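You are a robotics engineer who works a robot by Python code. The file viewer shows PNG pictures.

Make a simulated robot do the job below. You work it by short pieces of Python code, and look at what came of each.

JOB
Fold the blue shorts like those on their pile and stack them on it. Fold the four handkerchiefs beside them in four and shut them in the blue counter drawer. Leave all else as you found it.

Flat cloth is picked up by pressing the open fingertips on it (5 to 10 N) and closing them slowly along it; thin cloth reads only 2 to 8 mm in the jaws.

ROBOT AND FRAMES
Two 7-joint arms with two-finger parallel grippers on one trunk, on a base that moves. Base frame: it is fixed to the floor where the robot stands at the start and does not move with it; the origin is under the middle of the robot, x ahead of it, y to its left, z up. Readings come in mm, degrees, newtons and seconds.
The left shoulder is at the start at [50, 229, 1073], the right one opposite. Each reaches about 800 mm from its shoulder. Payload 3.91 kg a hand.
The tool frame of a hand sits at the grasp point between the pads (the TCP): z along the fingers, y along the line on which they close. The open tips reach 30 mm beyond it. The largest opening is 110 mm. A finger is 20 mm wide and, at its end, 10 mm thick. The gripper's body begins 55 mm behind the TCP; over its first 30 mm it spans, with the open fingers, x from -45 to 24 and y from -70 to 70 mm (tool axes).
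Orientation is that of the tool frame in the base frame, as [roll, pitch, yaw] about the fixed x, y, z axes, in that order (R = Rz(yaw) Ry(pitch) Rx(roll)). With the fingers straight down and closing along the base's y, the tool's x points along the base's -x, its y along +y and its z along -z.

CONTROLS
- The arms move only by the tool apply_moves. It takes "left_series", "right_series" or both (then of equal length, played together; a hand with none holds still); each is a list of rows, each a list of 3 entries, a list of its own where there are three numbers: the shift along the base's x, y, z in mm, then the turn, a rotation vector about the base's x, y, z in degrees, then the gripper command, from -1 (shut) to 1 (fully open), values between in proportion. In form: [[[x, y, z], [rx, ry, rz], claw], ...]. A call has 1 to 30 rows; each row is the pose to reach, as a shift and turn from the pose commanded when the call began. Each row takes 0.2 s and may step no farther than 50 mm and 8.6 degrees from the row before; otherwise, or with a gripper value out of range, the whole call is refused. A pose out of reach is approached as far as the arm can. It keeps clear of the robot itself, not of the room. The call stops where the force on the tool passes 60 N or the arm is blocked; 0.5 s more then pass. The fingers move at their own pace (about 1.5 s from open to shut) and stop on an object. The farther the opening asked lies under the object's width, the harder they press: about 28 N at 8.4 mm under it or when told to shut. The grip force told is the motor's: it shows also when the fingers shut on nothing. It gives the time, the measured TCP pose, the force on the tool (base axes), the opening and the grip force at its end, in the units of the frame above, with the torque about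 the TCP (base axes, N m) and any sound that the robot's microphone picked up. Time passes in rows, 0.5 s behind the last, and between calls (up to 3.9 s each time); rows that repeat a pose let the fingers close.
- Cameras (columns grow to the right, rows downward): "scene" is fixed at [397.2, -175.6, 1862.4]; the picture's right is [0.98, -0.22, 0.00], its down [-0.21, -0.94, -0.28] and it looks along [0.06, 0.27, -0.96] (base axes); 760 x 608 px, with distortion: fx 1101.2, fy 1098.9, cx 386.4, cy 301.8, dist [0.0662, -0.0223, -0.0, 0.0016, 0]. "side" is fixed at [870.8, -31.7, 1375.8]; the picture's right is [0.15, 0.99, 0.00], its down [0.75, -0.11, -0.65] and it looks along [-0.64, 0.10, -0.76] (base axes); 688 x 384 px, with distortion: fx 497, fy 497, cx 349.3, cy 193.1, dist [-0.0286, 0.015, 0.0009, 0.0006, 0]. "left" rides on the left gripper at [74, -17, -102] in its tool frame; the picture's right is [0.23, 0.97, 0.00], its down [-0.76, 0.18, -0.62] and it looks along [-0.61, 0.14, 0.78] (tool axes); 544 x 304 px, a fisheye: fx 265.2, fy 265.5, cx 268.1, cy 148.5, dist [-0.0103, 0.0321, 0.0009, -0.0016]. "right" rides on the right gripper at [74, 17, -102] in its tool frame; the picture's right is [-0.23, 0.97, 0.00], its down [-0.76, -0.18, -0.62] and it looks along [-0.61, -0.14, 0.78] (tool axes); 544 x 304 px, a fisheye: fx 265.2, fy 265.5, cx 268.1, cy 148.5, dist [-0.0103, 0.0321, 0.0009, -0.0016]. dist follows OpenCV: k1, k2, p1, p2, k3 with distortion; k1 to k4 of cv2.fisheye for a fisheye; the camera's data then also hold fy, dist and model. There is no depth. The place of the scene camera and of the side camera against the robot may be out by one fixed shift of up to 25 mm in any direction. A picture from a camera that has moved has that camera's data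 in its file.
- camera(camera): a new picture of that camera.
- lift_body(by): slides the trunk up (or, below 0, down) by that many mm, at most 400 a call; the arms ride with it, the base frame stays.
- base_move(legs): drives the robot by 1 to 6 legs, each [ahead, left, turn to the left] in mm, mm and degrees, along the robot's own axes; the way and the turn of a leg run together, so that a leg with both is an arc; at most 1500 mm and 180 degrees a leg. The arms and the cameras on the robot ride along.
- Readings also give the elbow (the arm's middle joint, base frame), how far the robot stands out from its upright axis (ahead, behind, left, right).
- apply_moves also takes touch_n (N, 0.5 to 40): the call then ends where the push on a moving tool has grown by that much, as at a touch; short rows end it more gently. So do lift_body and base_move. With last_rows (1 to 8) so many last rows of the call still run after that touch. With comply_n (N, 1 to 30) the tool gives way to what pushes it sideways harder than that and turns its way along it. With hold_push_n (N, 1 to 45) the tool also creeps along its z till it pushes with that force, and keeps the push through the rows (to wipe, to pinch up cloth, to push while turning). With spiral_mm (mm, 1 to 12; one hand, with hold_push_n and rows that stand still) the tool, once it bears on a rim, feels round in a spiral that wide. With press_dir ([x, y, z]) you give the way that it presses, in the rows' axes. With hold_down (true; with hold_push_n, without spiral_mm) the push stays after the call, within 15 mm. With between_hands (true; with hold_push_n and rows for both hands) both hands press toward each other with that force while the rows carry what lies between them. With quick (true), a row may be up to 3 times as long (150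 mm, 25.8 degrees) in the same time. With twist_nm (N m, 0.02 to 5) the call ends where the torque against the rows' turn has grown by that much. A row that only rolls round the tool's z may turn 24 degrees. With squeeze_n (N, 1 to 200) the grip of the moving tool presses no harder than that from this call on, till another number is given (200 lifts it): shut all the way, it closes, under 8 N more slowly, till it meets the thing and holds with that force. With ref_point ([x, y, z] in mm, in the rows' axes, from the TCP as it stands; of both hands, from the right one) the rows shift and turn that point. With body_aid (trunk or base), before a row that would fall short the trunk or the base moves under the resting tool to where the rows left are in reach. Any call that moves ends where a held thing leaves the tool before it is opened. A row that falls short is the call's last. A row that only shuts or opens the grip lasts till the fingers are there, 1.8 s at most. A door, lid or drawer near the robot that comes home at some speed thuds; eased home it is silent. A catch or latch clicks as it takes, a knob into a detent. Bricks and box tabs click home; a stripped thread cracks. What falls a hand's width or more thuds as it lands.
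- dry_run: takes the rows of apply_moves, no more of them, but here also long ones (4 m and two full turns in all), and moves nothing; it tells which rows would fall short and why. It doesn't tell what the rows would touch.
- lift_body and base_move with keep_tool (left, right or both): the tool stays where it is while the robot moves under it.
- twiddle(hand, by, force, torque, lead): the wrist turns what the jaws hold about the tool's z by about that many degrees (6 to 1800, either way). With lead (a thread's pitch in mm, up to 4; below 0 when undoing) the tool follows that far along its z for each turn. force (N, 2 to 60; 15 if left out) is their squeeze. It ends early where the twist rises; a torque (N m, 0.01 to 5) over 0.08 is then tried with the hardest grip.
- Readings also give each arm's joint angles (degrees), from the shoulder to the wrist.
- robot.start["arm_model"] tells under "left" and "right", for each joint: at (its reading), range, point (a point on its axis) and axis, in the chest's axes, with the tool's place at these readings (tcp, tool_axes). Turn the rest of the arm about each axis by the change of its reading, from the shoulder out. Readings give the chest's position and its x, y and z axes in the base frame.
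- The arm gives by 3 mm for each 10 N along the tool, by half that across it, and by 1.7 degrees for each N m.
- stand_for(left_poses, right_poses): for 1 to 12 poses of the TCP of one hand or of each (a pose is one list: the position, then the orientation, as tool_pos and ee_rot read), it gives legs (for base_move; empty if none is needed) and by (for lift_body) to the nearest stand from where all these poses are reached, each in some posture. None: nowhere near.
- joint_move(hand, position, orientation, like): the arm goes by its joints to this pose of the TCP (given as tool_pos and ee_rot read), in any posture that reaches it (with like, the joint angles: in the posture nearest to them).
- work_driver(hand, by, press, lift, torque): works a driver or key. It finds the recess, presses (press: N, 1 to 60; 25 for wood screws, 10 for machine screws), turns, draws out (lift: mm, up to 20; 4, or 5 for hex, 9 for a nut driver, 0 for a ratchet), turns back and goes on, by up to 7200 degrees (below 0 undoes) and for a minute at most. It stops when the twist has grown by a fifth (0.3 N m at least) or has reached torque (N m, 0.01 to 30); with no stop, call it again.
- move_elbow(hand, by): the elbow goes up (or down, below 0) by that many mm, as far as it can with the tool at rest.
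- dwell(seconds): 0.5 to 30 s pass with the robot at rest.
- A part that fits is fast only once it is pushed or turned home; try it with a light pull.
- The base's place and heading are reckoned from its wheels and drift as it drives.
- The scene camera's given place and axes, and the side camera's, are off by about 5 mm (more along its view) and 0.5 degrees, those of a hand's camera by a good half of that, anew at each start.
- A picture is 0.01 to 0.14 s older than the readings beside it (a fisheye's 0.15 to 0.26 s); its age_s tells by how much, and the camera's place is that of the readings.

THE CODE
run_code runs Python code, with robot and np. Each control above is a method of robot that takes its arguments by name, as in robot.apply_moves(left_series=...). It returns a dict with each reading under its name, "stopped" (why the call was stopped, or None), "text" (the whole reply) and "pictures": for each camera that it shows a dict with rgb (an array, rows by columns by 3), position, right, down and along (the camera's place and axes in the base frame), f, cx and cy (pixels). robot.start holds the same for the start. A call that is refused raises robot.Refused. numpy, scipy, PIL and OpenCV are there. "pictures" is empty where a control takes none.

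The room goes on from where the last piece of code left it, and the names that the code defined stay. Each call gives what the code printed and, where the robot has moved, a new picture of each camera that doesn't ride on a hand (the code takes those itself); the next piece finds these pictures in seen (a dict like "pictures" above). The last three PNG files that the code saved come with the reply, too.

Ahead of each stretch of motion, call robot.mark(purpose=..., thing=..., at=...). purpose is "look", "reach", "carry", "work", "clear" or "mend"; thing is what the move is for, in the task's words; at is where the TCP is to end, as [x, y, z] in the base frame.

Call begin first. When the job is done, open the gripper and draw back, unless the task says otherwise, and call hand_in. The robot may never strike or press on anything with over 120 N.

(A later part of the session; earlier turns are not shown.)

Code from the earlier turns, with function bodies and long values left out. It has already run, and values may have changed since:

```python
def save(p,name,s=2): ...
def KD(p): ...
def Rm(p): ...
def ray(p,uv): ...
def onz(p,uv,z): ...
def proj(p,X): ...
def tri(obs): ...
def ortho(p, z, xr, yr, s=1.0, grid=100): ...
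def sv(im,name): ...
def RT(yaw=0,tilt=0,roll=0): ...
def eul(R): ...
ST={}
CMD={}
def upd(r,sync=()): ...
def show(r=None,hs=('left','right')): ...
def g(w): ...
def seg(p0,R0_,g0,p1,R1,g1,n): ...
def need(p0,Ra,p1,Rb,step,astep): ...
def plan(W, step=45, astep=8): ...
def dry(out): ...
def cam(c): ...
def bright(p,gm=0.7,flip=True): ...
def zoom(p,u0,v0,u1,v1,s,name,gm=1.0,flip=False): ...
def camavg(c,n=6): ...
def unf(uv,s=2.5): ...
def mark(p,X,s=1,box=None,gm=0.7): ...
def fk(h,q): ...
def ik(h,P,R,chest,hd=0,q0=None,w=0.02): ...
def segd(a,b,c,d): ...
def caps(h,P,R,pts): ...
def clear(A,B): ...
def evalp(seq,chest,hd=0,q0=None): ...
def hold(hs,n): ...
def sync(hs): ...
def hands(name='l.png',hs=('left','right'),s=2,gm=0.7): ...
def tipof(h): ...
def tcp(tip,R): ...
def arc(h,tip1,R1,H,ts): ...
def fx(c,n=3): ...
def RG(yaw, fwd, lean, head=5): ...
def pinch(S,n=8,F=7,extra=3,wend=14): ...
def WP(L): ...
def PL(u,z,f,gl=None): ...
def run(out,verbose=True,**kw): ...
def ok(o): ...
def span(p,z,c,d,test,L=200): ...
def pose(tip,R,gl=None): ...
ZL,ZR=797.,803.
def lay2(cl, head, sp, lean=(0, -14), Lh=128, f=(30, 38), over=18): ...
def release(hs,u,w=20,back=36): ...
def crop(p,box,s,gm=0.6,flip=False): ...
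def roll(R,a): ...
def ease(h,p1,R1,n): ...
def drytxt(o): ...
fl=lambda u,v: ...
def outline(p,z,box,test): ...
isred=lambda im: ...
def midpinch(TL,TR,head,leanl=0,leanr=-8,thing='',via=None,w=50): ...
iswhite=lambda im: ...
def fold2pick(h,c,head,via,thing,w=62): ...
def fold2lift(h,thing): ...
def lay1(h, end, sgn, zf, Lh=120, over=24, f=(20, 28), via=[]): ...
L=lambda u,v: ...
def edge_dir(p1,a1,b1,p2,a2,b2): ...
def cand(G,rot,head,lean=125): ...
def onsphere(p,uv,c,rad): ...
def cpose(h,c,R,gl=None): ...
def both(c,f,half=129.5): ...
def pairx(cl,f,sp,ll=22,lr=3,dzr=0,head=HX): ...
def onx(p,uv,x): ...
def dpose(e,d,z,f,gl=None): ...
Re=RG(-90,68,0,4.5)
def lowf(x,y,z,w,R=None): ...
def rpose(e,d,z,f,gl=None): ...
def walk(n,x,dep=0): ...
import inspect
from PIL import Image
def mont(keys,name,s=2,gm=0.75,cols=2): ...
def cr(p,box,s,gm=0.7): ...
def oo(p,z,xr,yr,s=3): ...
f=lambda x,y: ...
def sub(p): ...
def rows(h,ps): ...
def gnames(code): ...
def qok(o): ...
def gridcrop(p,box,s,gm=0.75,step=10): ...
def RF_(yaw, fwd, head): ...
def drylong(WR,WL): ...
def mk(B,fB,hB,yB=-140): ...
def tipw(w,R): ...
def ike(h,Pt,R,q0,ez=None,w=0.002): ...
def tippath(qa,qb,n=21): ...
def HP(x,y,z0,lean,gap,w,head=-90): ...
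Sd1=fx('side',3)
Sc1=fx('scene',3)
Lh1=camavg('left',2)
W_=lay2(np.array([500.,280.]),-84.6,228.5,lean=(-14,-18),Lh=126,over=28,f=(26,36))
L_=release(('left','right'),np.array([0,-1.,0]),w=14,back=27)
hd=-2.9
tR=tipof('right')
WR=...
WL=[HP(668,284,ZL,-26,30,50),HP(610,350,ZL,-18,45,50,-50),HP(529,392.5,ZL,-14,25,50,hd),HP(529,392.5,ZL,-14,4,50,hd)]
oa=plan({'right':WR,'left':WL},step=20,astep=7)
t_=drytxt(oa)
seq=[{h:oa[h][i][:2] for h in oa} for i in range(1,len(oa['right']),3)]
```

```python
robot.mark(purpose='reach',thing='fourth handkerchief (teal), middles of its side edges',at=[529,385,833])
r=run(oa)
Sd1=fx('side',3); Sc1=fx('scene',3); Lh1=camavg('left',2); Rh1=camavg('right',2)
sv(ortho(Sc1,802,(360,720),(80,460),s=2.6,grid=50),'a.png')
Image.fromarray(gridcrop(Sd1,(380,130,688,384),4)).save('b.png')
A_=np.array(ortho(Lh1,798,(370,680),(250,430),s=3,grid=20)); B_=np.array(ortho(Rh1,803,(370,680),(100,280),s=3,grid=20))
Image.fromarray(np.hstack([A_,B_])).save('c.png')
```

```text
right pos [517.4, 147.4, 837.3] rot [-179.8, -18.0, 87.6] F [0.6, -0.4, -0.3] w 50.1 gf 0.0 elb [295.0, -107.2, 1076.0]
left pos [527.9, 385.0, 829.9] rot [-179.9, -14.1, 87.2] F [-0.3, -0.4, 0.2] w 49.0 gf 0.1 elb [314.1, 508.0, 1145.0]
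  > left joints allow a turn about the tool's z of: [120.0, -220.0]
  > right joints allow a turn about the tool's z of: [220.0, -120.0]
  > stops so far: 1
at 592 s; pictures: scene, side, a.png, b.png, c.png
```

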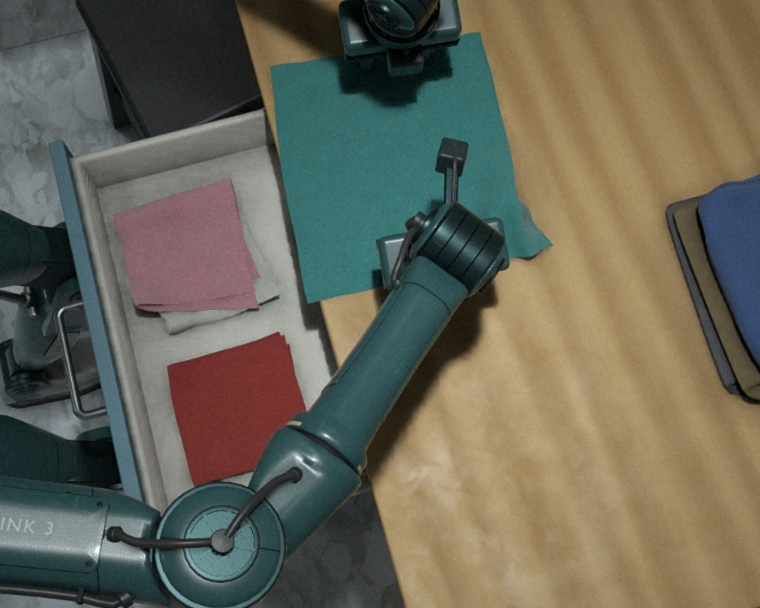

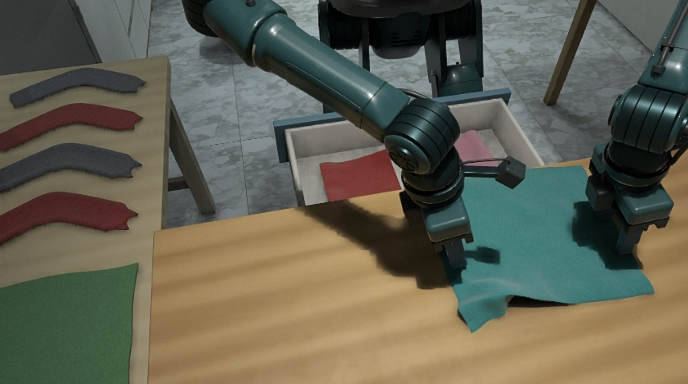

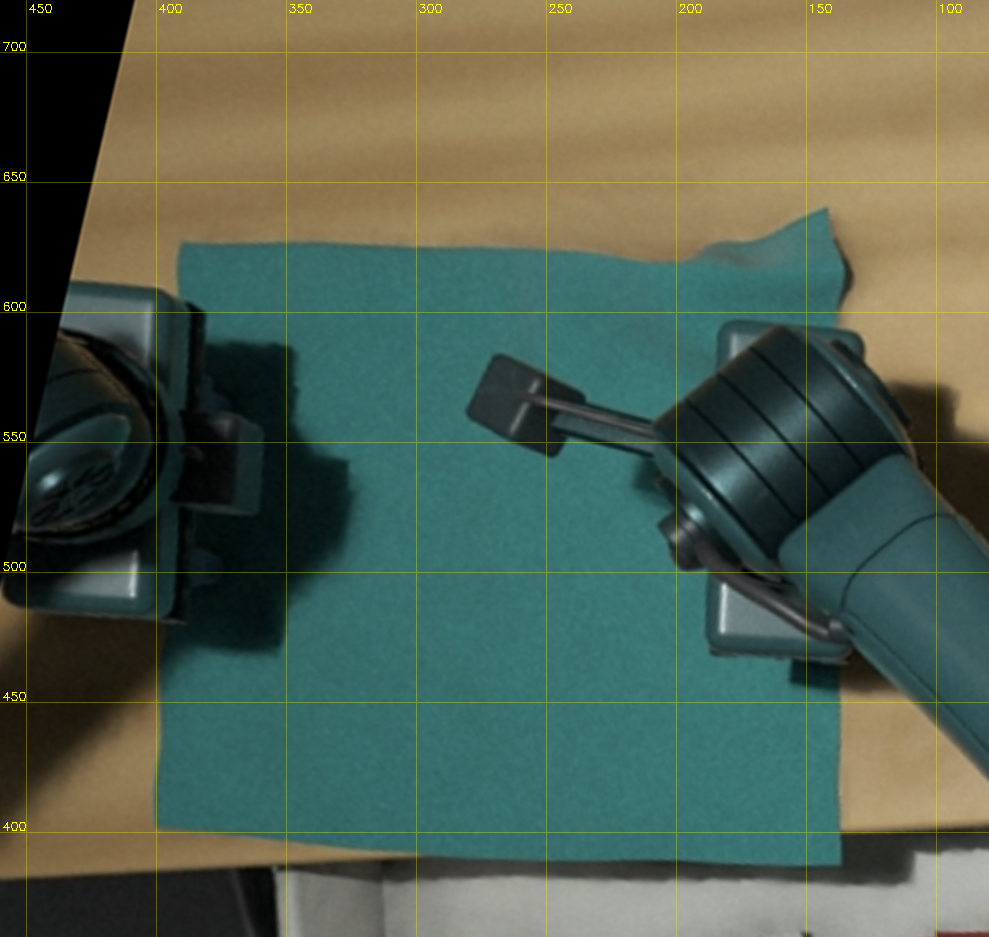

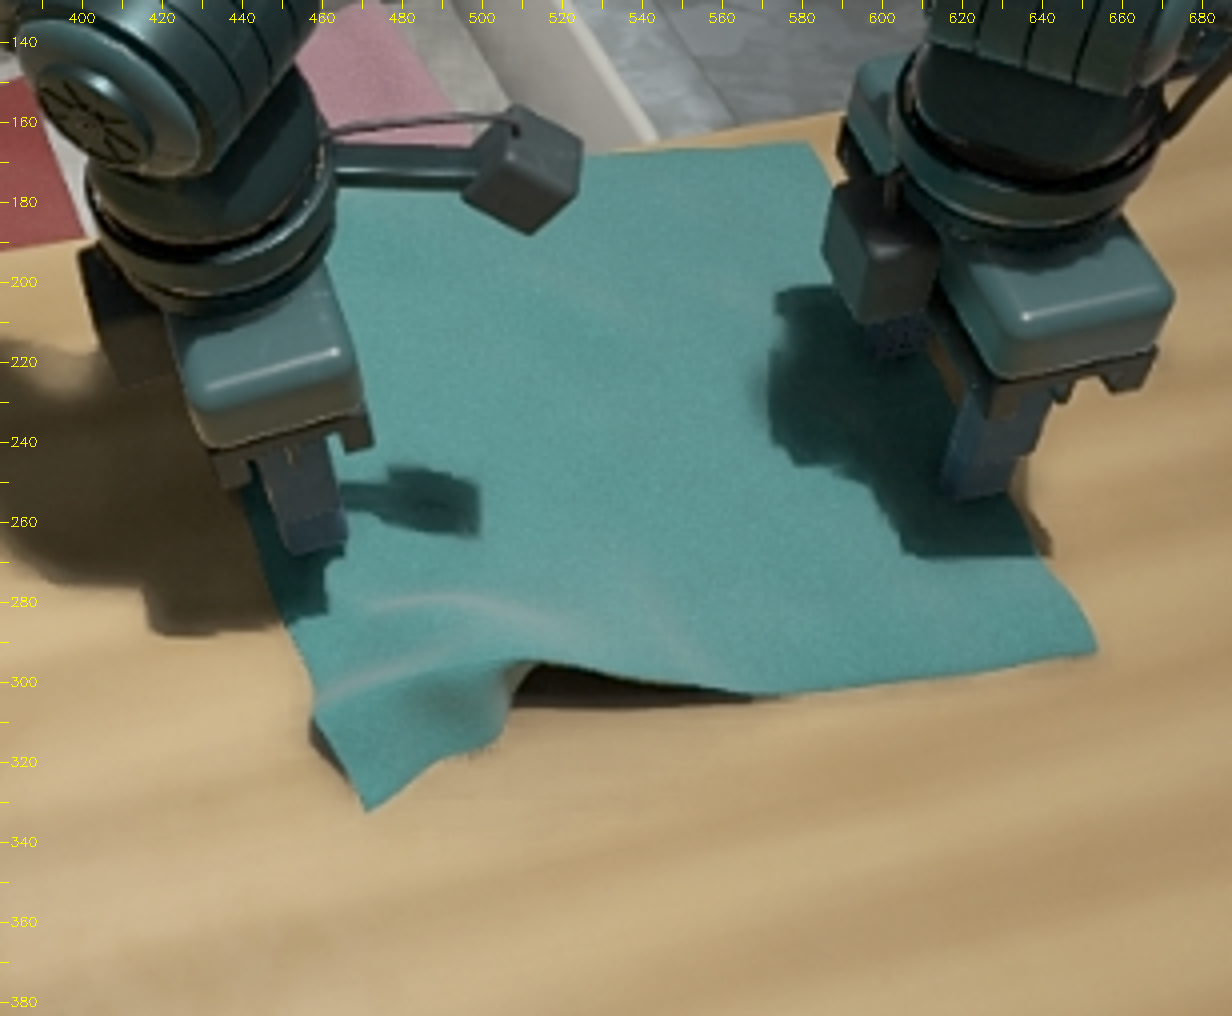

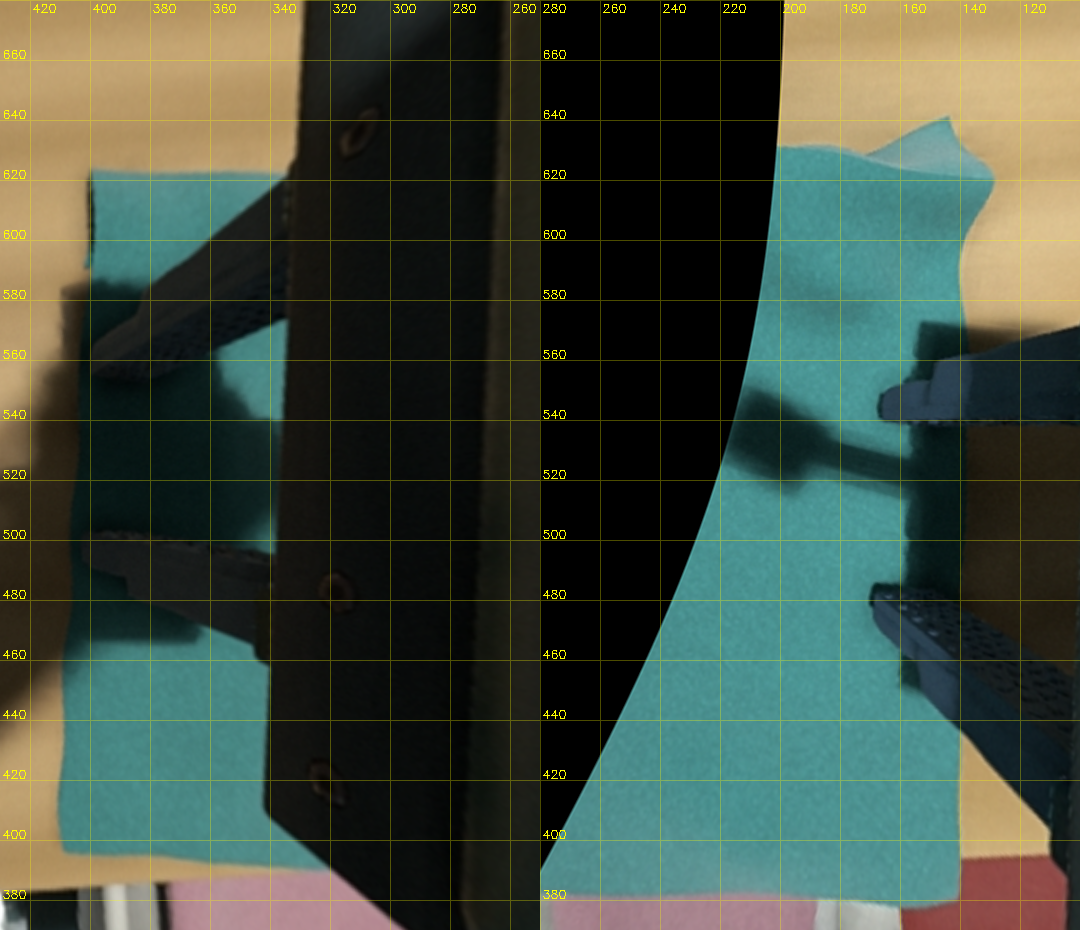

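```python
robot.mark(purpose='work',thing='fourth handkerchief (teal), pinch and lift for the first fold',at=[527,385,985])
pL,RL=CMD['left']; pR,RR=CMD['right']
o={'left':[(pL+[-1.8,0,-1.5],RL,g(50))]*5,'right':[(pR+[0,0,-1.5],RR,g(50))]*5}
r=run(o,verbose=False,hold_push_n=7,press_dir=[0,0,-1]); sync(('left','right'))
print(r['left_tool_pos'],r['left_force'],r['right_tool_pos'],r['right_force'])
r=pinch({'left':[0,0,0],'right':[0,0,0]},n=11,F=7,extra=3,wend=14)
if min(r['left_gripper_width'],r['right_gripper_width'])>1.2:
    pL,RL=CMD['left']; pR,RR=CMD['right']
    o=plan({'left':[(pL+[0,0,14],RL,-1.0),(pL+[0,0,172],RL,-1.0)],'right':[(pR+[0,0,14],RR,-1.0),(pR+[0,0,172],RR,-1.0)]},step=20)
    r=run(o)
    for i in range(4): cam('left')
Sd1=fx('side',2); Sc1=fx('scene',2); Lh1=camavg('left',2); Rh1=camavg('right',2)
Image.fromarray(gridcrop(Sd1,(380,40,688,300),4)).save('b.png')
mont([Lh1,Rh1],'c.png',s=2.4,cols=1,gm=0.7)
```

```text
[527.0, 384.9, 829.5] [1.5, -0.1, 6.5] [517.4, 147.4, 835.1] [-1.1, -1.7, 8.7]
left pos [525.6, 384.6, 829.3] rot [-180.0, -14.1, 87.2] F [-0.9, 0.4, 6.7] w 5.6 gf 2.6 elb [313.8, 509.0, 1144.2]
right pos [518.4, 147.5, 835.0] rot [179.9, -17.8, 87.6] F [1.1, -1.4, 7.1] w 5.0 gf 4.3 elb [295.0, -105.1, 1075.0]
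  > left joints allow a turn about the tool's z of: [120.0, -220.0]
  > right joints allow a turn about the tool's z of: [220.0, -120.0]
  > stops so far: 1
left pos [526.0, 384.9, 996.1] rot [-179.8, -14.0, 87.2] F [-0.3, -0.4, 0.0] w 2.0 gf 28.1 elb [294.0, 526.1, 1230.8]
right pos [517.9, 147.3, 1002.3] rot [-179.8, -17.9, 87.7] F [0.4, -0.2, -0.3] w 2.0 gf 28.4 elb [297.0, -114.7, 1153.0]
  > left joints allow a turn about the tool's z of: [120.0, -230.0]
  > right joints allow a turn about the tool's z of: [220.0, -130.0]
  > stops so far: 1
 [ 512.  431. 1113.] [ 0.12 -0.41 -0.91]
 [ 537.  185. 1123.] [-0.16 -0.33 -0.93]
at 606 s; pictures: scene, side, b.png, c.png
```

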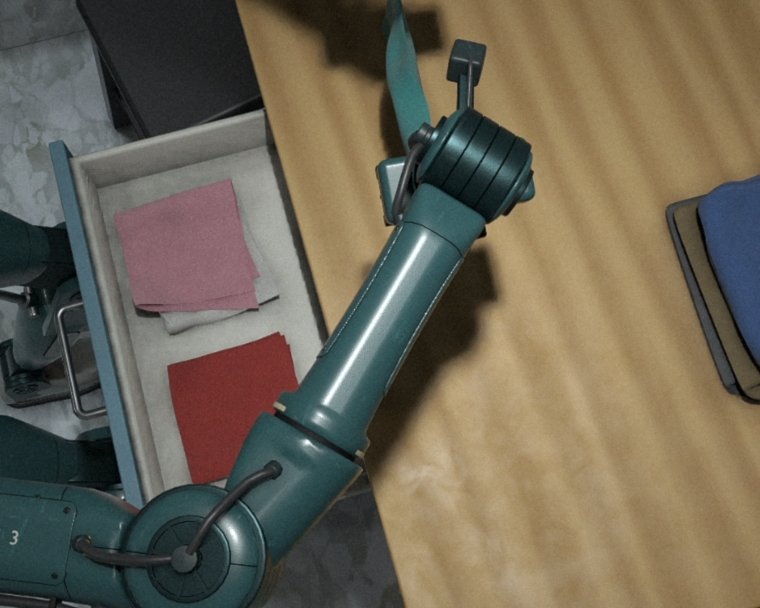

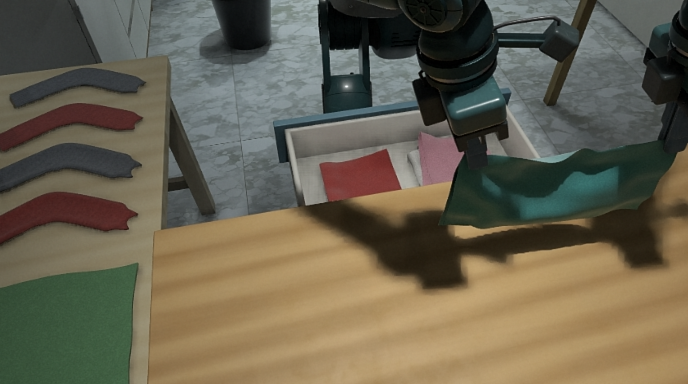

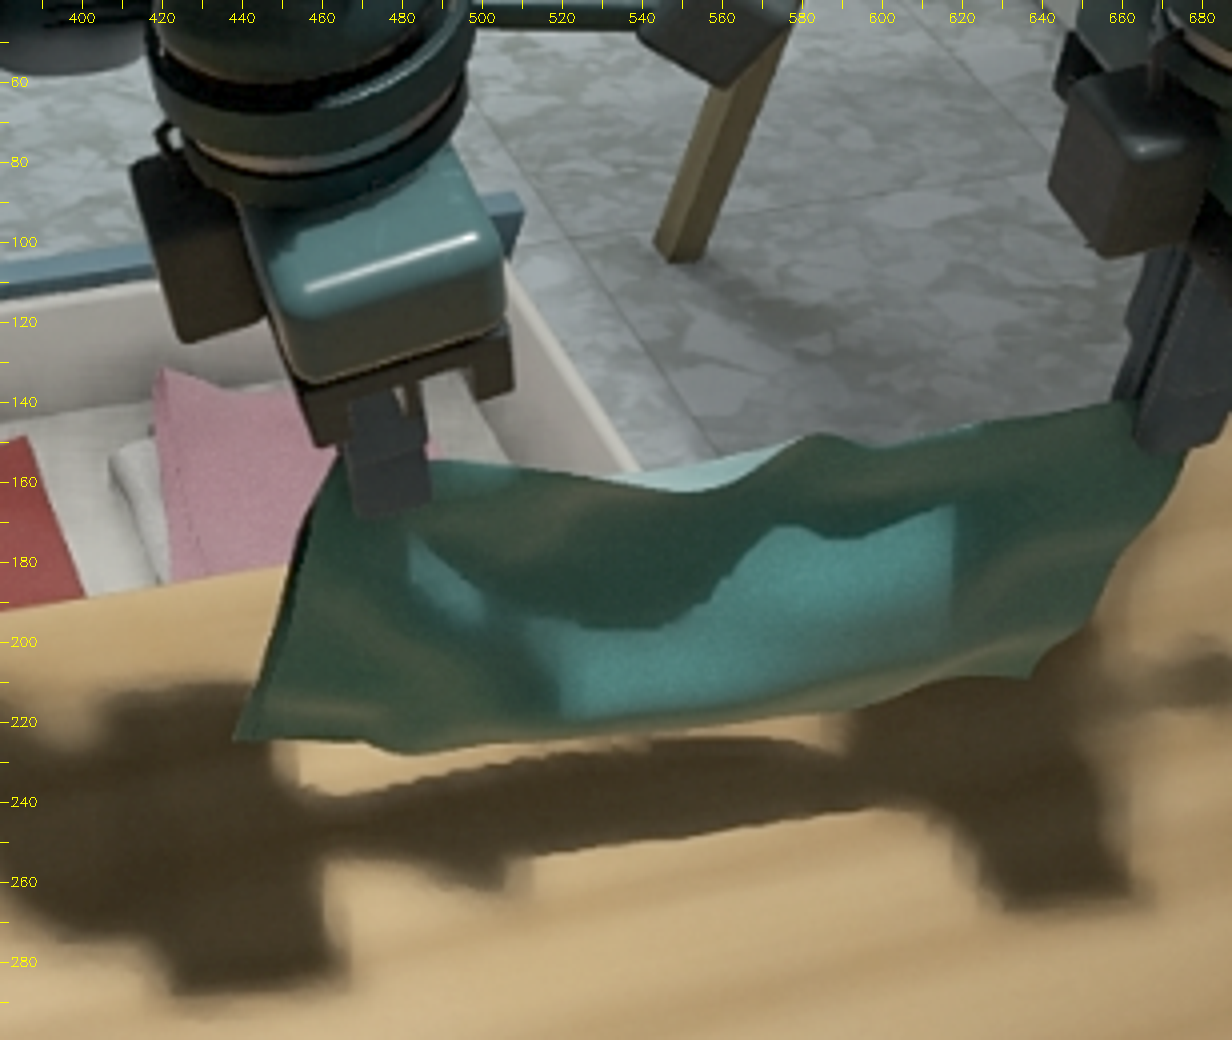

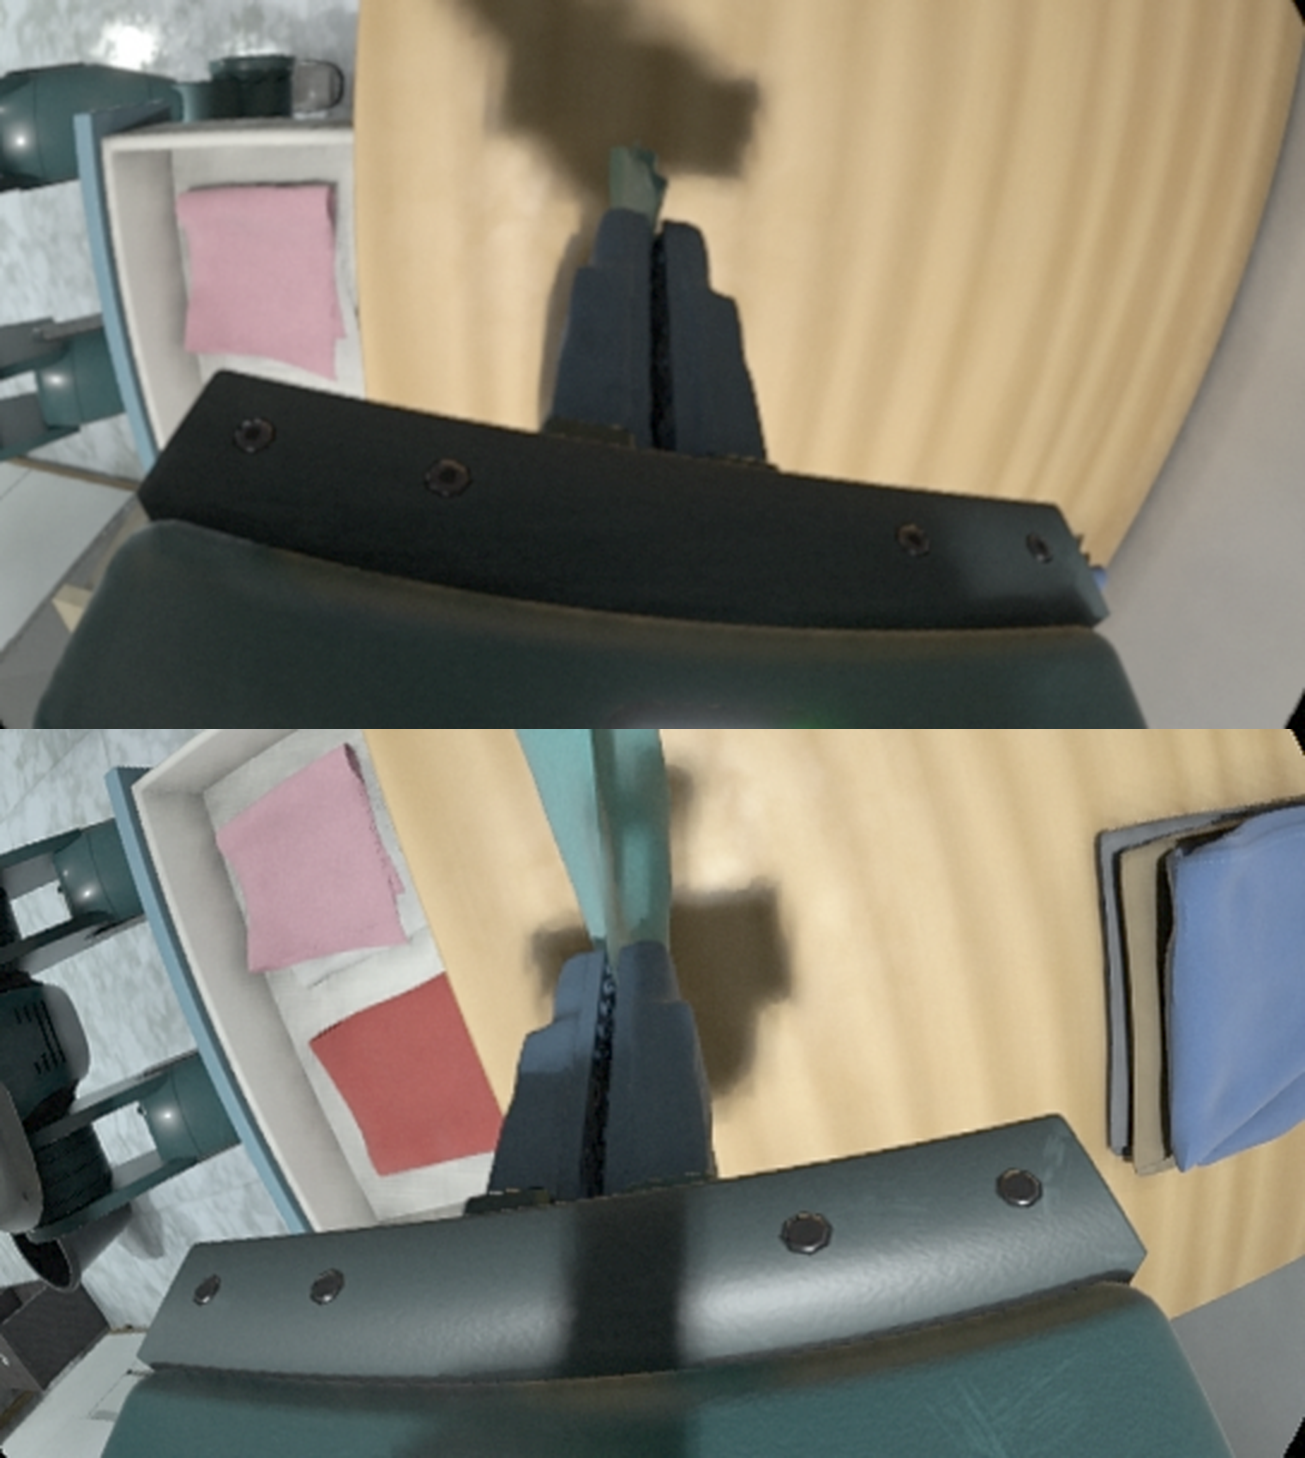

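```python
Sd1=fx('side',10); Lh1=camavg('left',8)
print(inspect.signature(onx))
for p_ in ((438,224.5),(480,228),(540,222),(595,216),(615,209),(637,209),(652,195),(660,178)):
    print(p_,[np.round(np.ravel(onx(Sd1,p_,x_))) for x_ in (515,535)])
print(tipof('left'),tipof('right'))
Image.fromarray(gridcrop(Sd1,(550,130,688,240),9,gm=0.6)).save('b.png')
Image.fromarray(gridcrop(Lh1,(235,45,300,110),14,gm=0.55)).save('c.png')
```

```text
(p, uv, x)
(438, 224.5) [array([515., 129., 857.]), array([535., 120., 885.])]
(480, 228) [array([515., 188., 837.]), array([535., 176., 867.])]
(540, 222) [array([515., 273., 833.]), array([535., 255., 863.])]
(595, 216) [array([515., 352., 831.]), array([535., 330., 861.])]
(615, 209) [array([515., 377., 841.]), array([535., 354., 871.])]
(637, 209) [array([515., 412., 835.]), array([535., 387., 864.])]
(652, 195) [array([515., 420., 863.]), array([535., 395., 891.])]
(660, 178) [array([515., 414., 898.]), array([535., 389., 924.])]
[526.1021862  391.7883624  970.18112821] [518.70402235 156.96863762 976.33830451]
at 606 s; pictures: b.png, c.png
```

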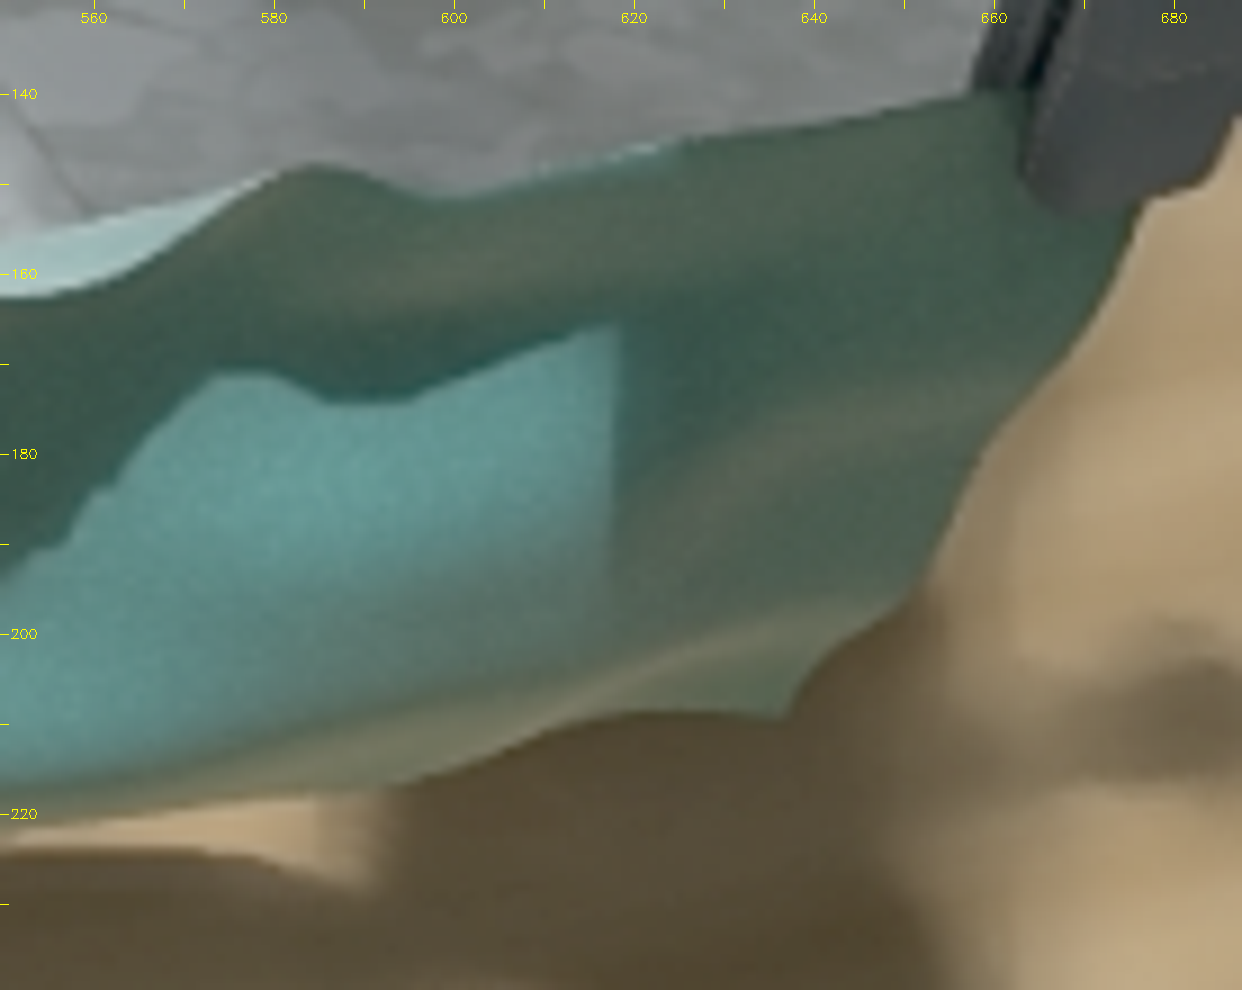

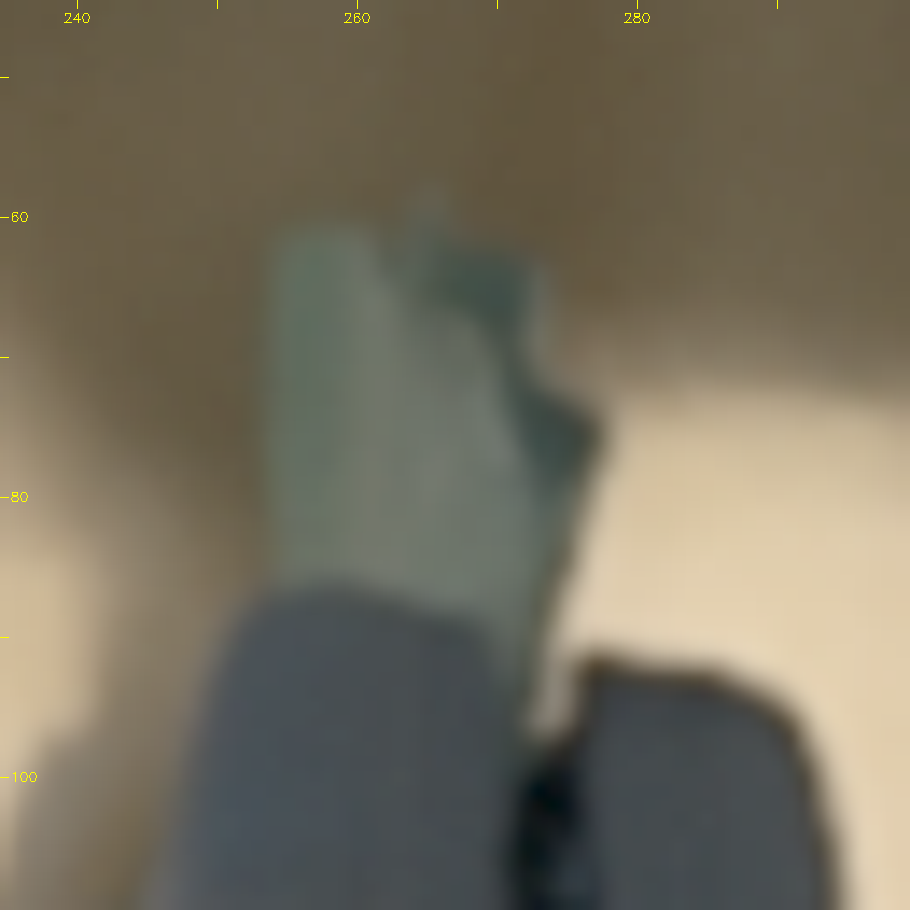

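```python
sp=228.6
cl=np.array([388.,275.])+sp*np.array([np.cos(np.radians(5.4)),np.sin(np.radians(5.4))])
W2_,uu=lay2(cl,-84.6,sp,lean=(-14,-18),Lh=124,over=28,f=(26,36))
tL0,tR0=tipof('left'),tipof('right')
tl1=W2_['left'][0][0]+30*W2_['left'][0][1].apply([0,0,1]); tr1=W2_['right'][0][0]+30*W2_['right'][0][1].apply([0,0,1])
c0=(tL0+tR0)/2; c1=(tl1+tr1)/2
a0=np.degrees(np.arctan2(*(tL0-tR0)[[1,0]])); s0=np.linalg.norm((tL0-tR0)[:2])
WT={'left':[],'right':[]}
for t in (0.25,0.5,0.75):
    c_=c0+(c1-c0)*t; a_=a0+(5.4-a0)*t; s_=s0+1+(sp-s0-1)*t**1.5; d_=np.array([np.cos(np.radians(a_)),np.sin(np.radians(a_)),0])
    hd_=-2.9+(-84.6+2.9)*t
    WT['left'].append(pose(c_+d_*s_/2-[0,0,3],RG(-90,26*t,-14,hd_),-1.0)); WT['right'].append(pose(c_-d_*s_/2+[0,0,3],RG(-90,26*t,-18,hd_),-1.0))
for h in WT: WT[h].append(W2_[h][0])
ot=plan(WT,step=20,astep=5.5)
print(len(ot['left']),drytxt(ot))
oall=plan({h:WT[h]+W2_[h][1:] for h in WT},step=30,astep=7.5); print(len(oall['left']),drytxt(oall))
seq=[{h:oall[h][i][:2] for h in oall} for i in range(1,len(oall['right']),3)]
evalp(seq,np.array(ST['chest position']),0,{h:np.array(ST[h+'_joint angles']) for h in ('left','right')})
```

```text
16 every row is in reach
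22 every row is in reach
l e=   0 q=[ 110   14 -117   65  103  -82  -59] elb=[ 299  511 1228] r e=   0 q=[ 95  34 -88  91 -85  76 -18] elb=[ 275 -160 1156]  clear 78
l e=   0 q=[ 107   10 -115   62   99  -72  -76] elb=[ 306  490 1215] r e=   0 q=[  96   39  -90  109 -100   78   17] elb=[ 259 -184 1160]  clear 77
l e=   0 q=[ 102    5 -110   54  100  -63  -97] elb=[ 313  464 1190] r e=   0 q=[  98   35  -93  117 -108   89   47] elb=[ 272 -163 1168]  clear 75
l e=   0 q=[  95   -4 -101   36  105  -60 -126] elb=[ 315  414 1155] r e=   0 q=[  98   25  -96  114 -108  102   71] elb=[ 296 -113 1173]  clear 63
l e=   0 q=[  89   -7  -98   29  108  -58 -139] elb=[ 313  398 1128] r e=   0 q=[  95   18  -99  109 -109  105   80] elb=[ 308  -82 1154]  clear 50
l e=   0 q=[  86    7 -100   45  106  -52 -137] elb=[ 317  473 1111] r e=   0 q=[  90    6 -102   99 -112  104   83] elb=[ 318  -15 1128]  clear 58
l e=   0 q=[  80   17  -96   52  108  -45 -145] elb=[ 306  525 1080] r e=   0 q=[  85   -8 -107   84 -114  106   83] elb=[ 311   58 1100]  clear 54
at 606 s; pictures: scene, side
```

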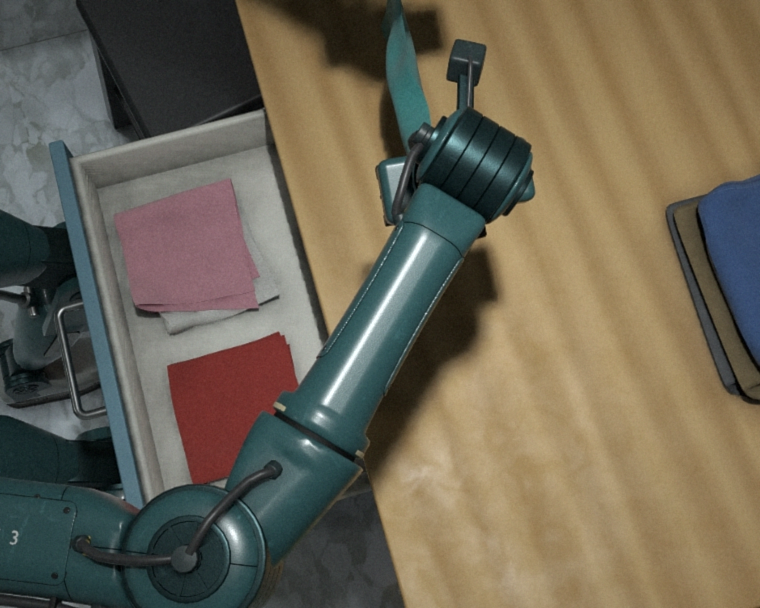

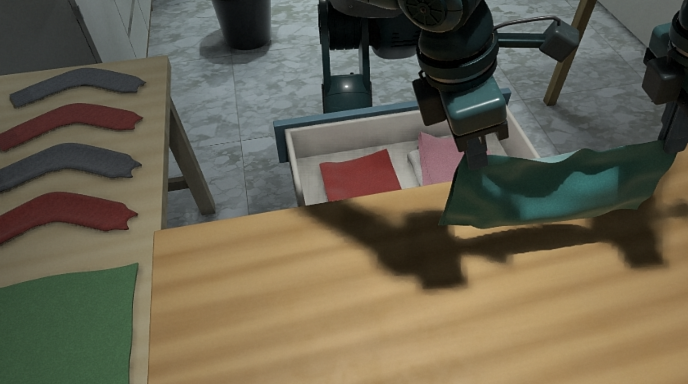

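```python
robot.mark(purpose='work',thing='fourth handkerchief (teal), first fold',at=[378,291,835])
ot_=plan(WT,step=20,astep=5.5)
r=run(ot_,verbose=False)
ol=plan({h:W2_[h][1:] for h in W2_},step=20,astep=5)
r=run(ol)
Sd1=fx('side',3); Sc1=fx('scene',3); Lh1=camavg('left',2); Rh1=camavg('right',2)
sv(ortho(Sc1,802,(330,690),(80,400),s=2.8,grid=50),'a.png')
Image.fromarray(gridcrop(Sd1,(380,130,688,384),4)).save('b.png')
mont([Lh1,Rh1],'c.png',s=2.4,cols=1,gm=0.8)
```

```text
left pos [606.6, 312.9, 826.4] rot [143.2, -11.4, 13.6] F [-0.4, -0.2, 0.0] w 2.0 gf 27.8 elb [293.1, 550.0, 1054.9]
right pos [375.8, 290.2, 832.7] rot [143.0, -14.2, 16.9] F [-0.9, -0.2, 0.3] w 2.0 gf 28.2 elb [293.9, 112.9, 1098.0]
  > left joints allow a turn about the tool's z of: [20.0, -340.0]
  > right joints allow a turn about the tool's z of: [100.0, -250.0]
  > stops so far: 1
 [645. 398. 911.] [-0.34 -0.68 -0.65]
 [408. 350. 941.] [-0.29 -0.46 -0.84]
at 613 s; pictures: scene, side, a.png, b.png, c.png
```

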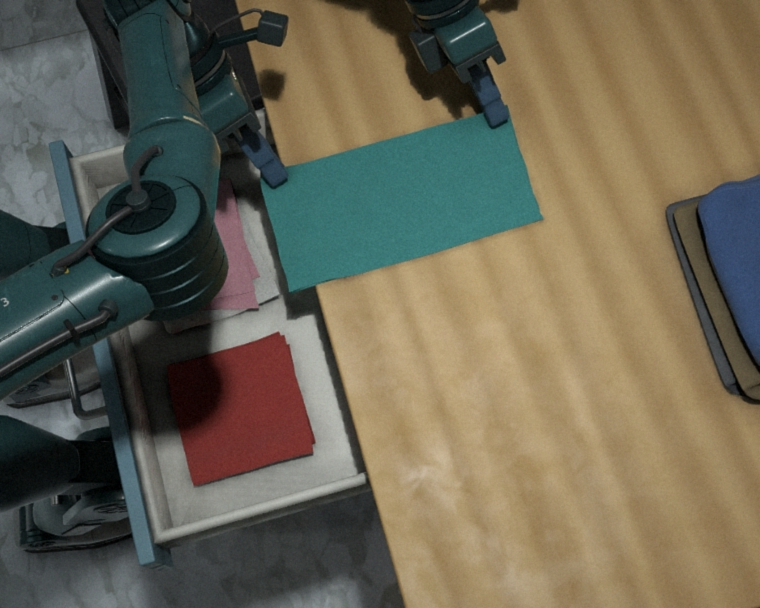

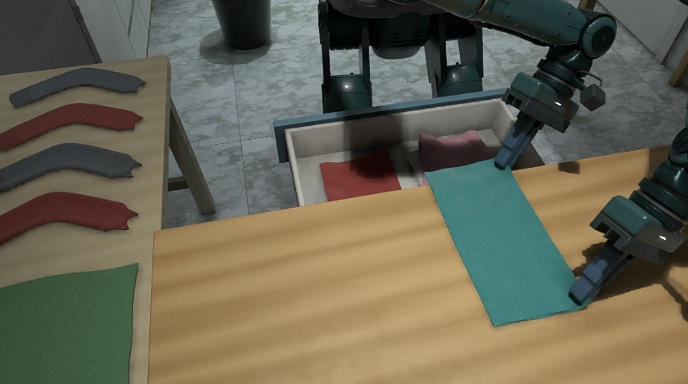

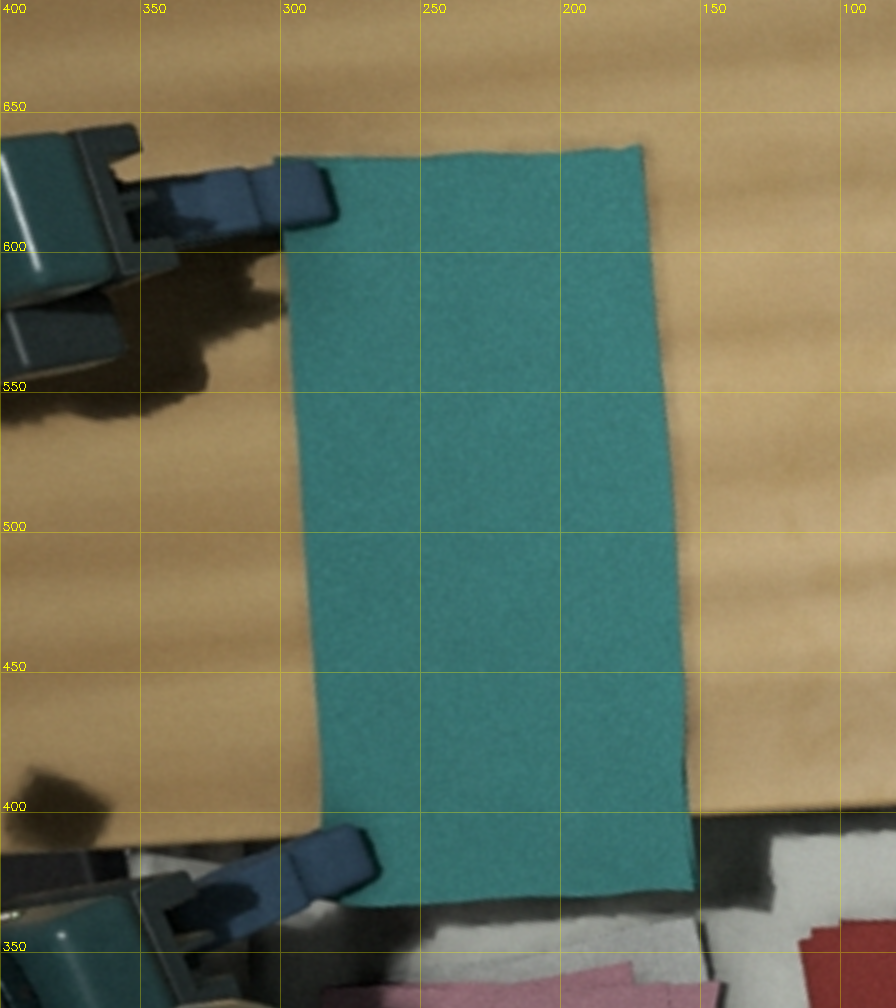

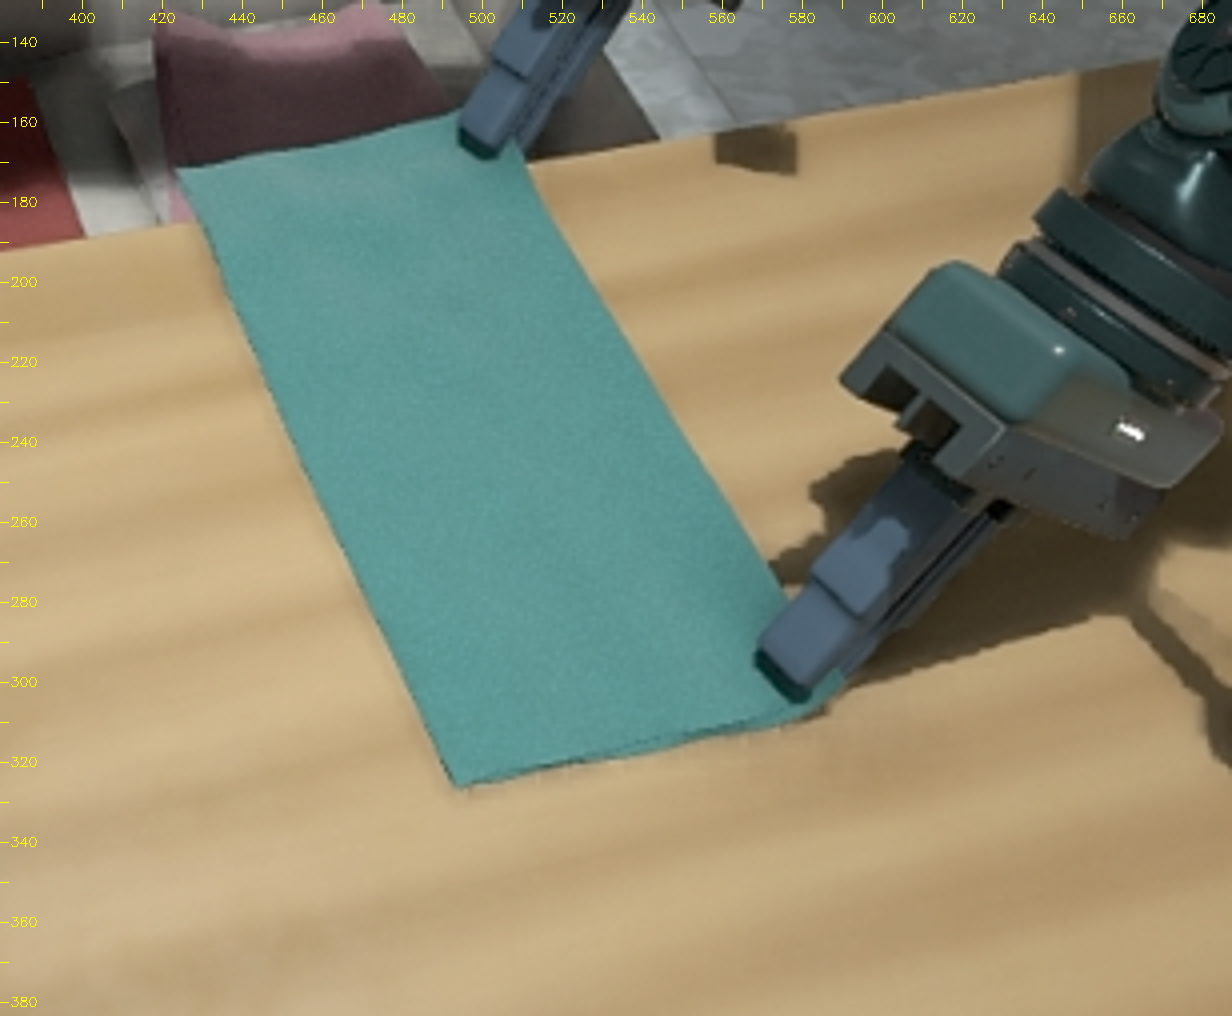

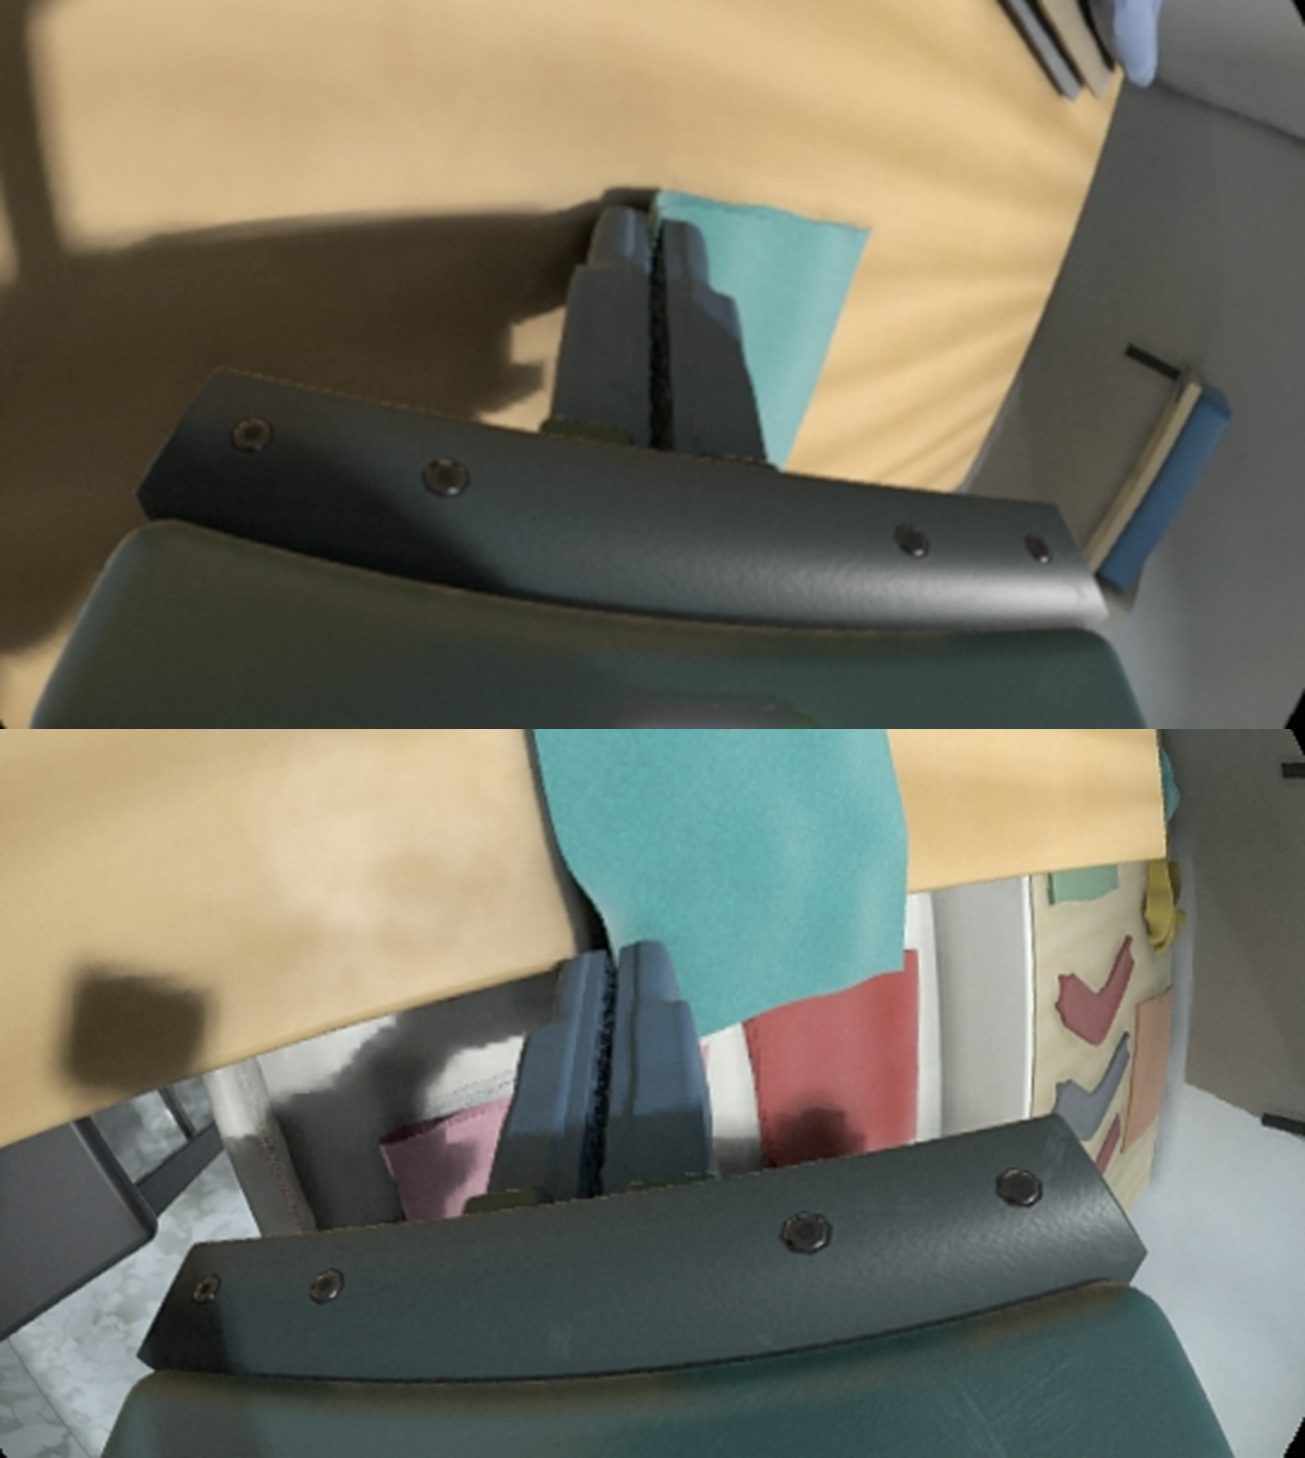

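```python
robot.mark(purpose='clear',thing='fourth handkerchief (teal)',at=[605,335,845])
o=release(('left','right'),uu,w=14,back=27)
r=run(o,verbose=False)
print(np.round(tipof('right')),np.round(tipof('left')))
pS=lowf(345,217,769,50); print('scoop tip',np.round(pS[0]+30*pS[1].apply([0,0,1])),np.round(Re.apply([0,0,1]),2),np.round(Re.apply([1,0,0]),2))
WR=[pose([368,305,868],RG(-90,34,-20,-70),g(24)),pose([340,250,872],RG(-90,52,-6,-20),g(42)),lowf(325,217,812,50),lowf(345,217,769,50)]
WL=[pose([605,345,860],RG(-90,32,-14,-82),g(24)),pose([570,430,930],RG(-90,20,-8,-62),g(30)),pose([520,500,975],RG(-90,12,-2,-45),g(30)),pose([490,530,990],RG(-90,10,0,-35),g(30))]
osc=plan({'right':WR,'left':WL},step=26,astep=7)
t_=drytxt(osc); print(t_,len(osc['right']))
seq=[{h:osc[h][i][:2] for h in osc} for i in list(range(1,len(osc['right']),3))+[-1]]
evalp(seq,np.array(ST['chest position']),0,{h:np.array(ST[h+'_joint angles']) for h in ('left','right')})
```

```text
[386. 297. 830.] [613. 319. 824.]
scoop tip [354. 218. 792.] [ 0.92  0.07 -0.37] [-0.08  1.   -0.  ]
every row is in reach 16
r e=   0 q=[  90  -19 -110   80 -109  101   79] elb=[ 295  115 1128] l e=   0 q=[  81   29  -94   62  107  -47 -145] elb=[ 284  590 1086]  clear 68
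r e=   0 q=[  95  -16 -113   95 -114  100   74] elb=[ 301   99 1153] l e=   0 q=[  87   35  -98   70  102  -51 -132] elb=[ 274  615 1117]  clear 105
r e=   0 q=[ 100  -14 -118  108 -120   98   68] elb=[ 301   91 1174] l e=   0 q=[  93   38 -100   75   99  -58 -121] elb=[ 263  633 1145]  clear 137
r e=   0 q=[ 103  -15 -128  119 -131   97   67] elb=[ 298   95 1187] l e=   0 q=[  99   43 -102   79   99  -67 -111] elb=[ 246  651 1168]  clear 173
r e=   0 q=[  97  -20 -145  124 -152  104   72] elb=[ 296  112 1152] l e=   0 q=[ 106   49 -103   83  101  -78 -102] elb=[ 221  675 1188]  clear 245
r e=   5 q=[  86  -12 -145  115 -162  104   62] elb=[ 307   73 1097] l e=   0 q=[ 109   54 -104   88  101  -82  -93] elb=[ 195  696 1192]  clear 274
at 614 s; pictures: scene, side
```

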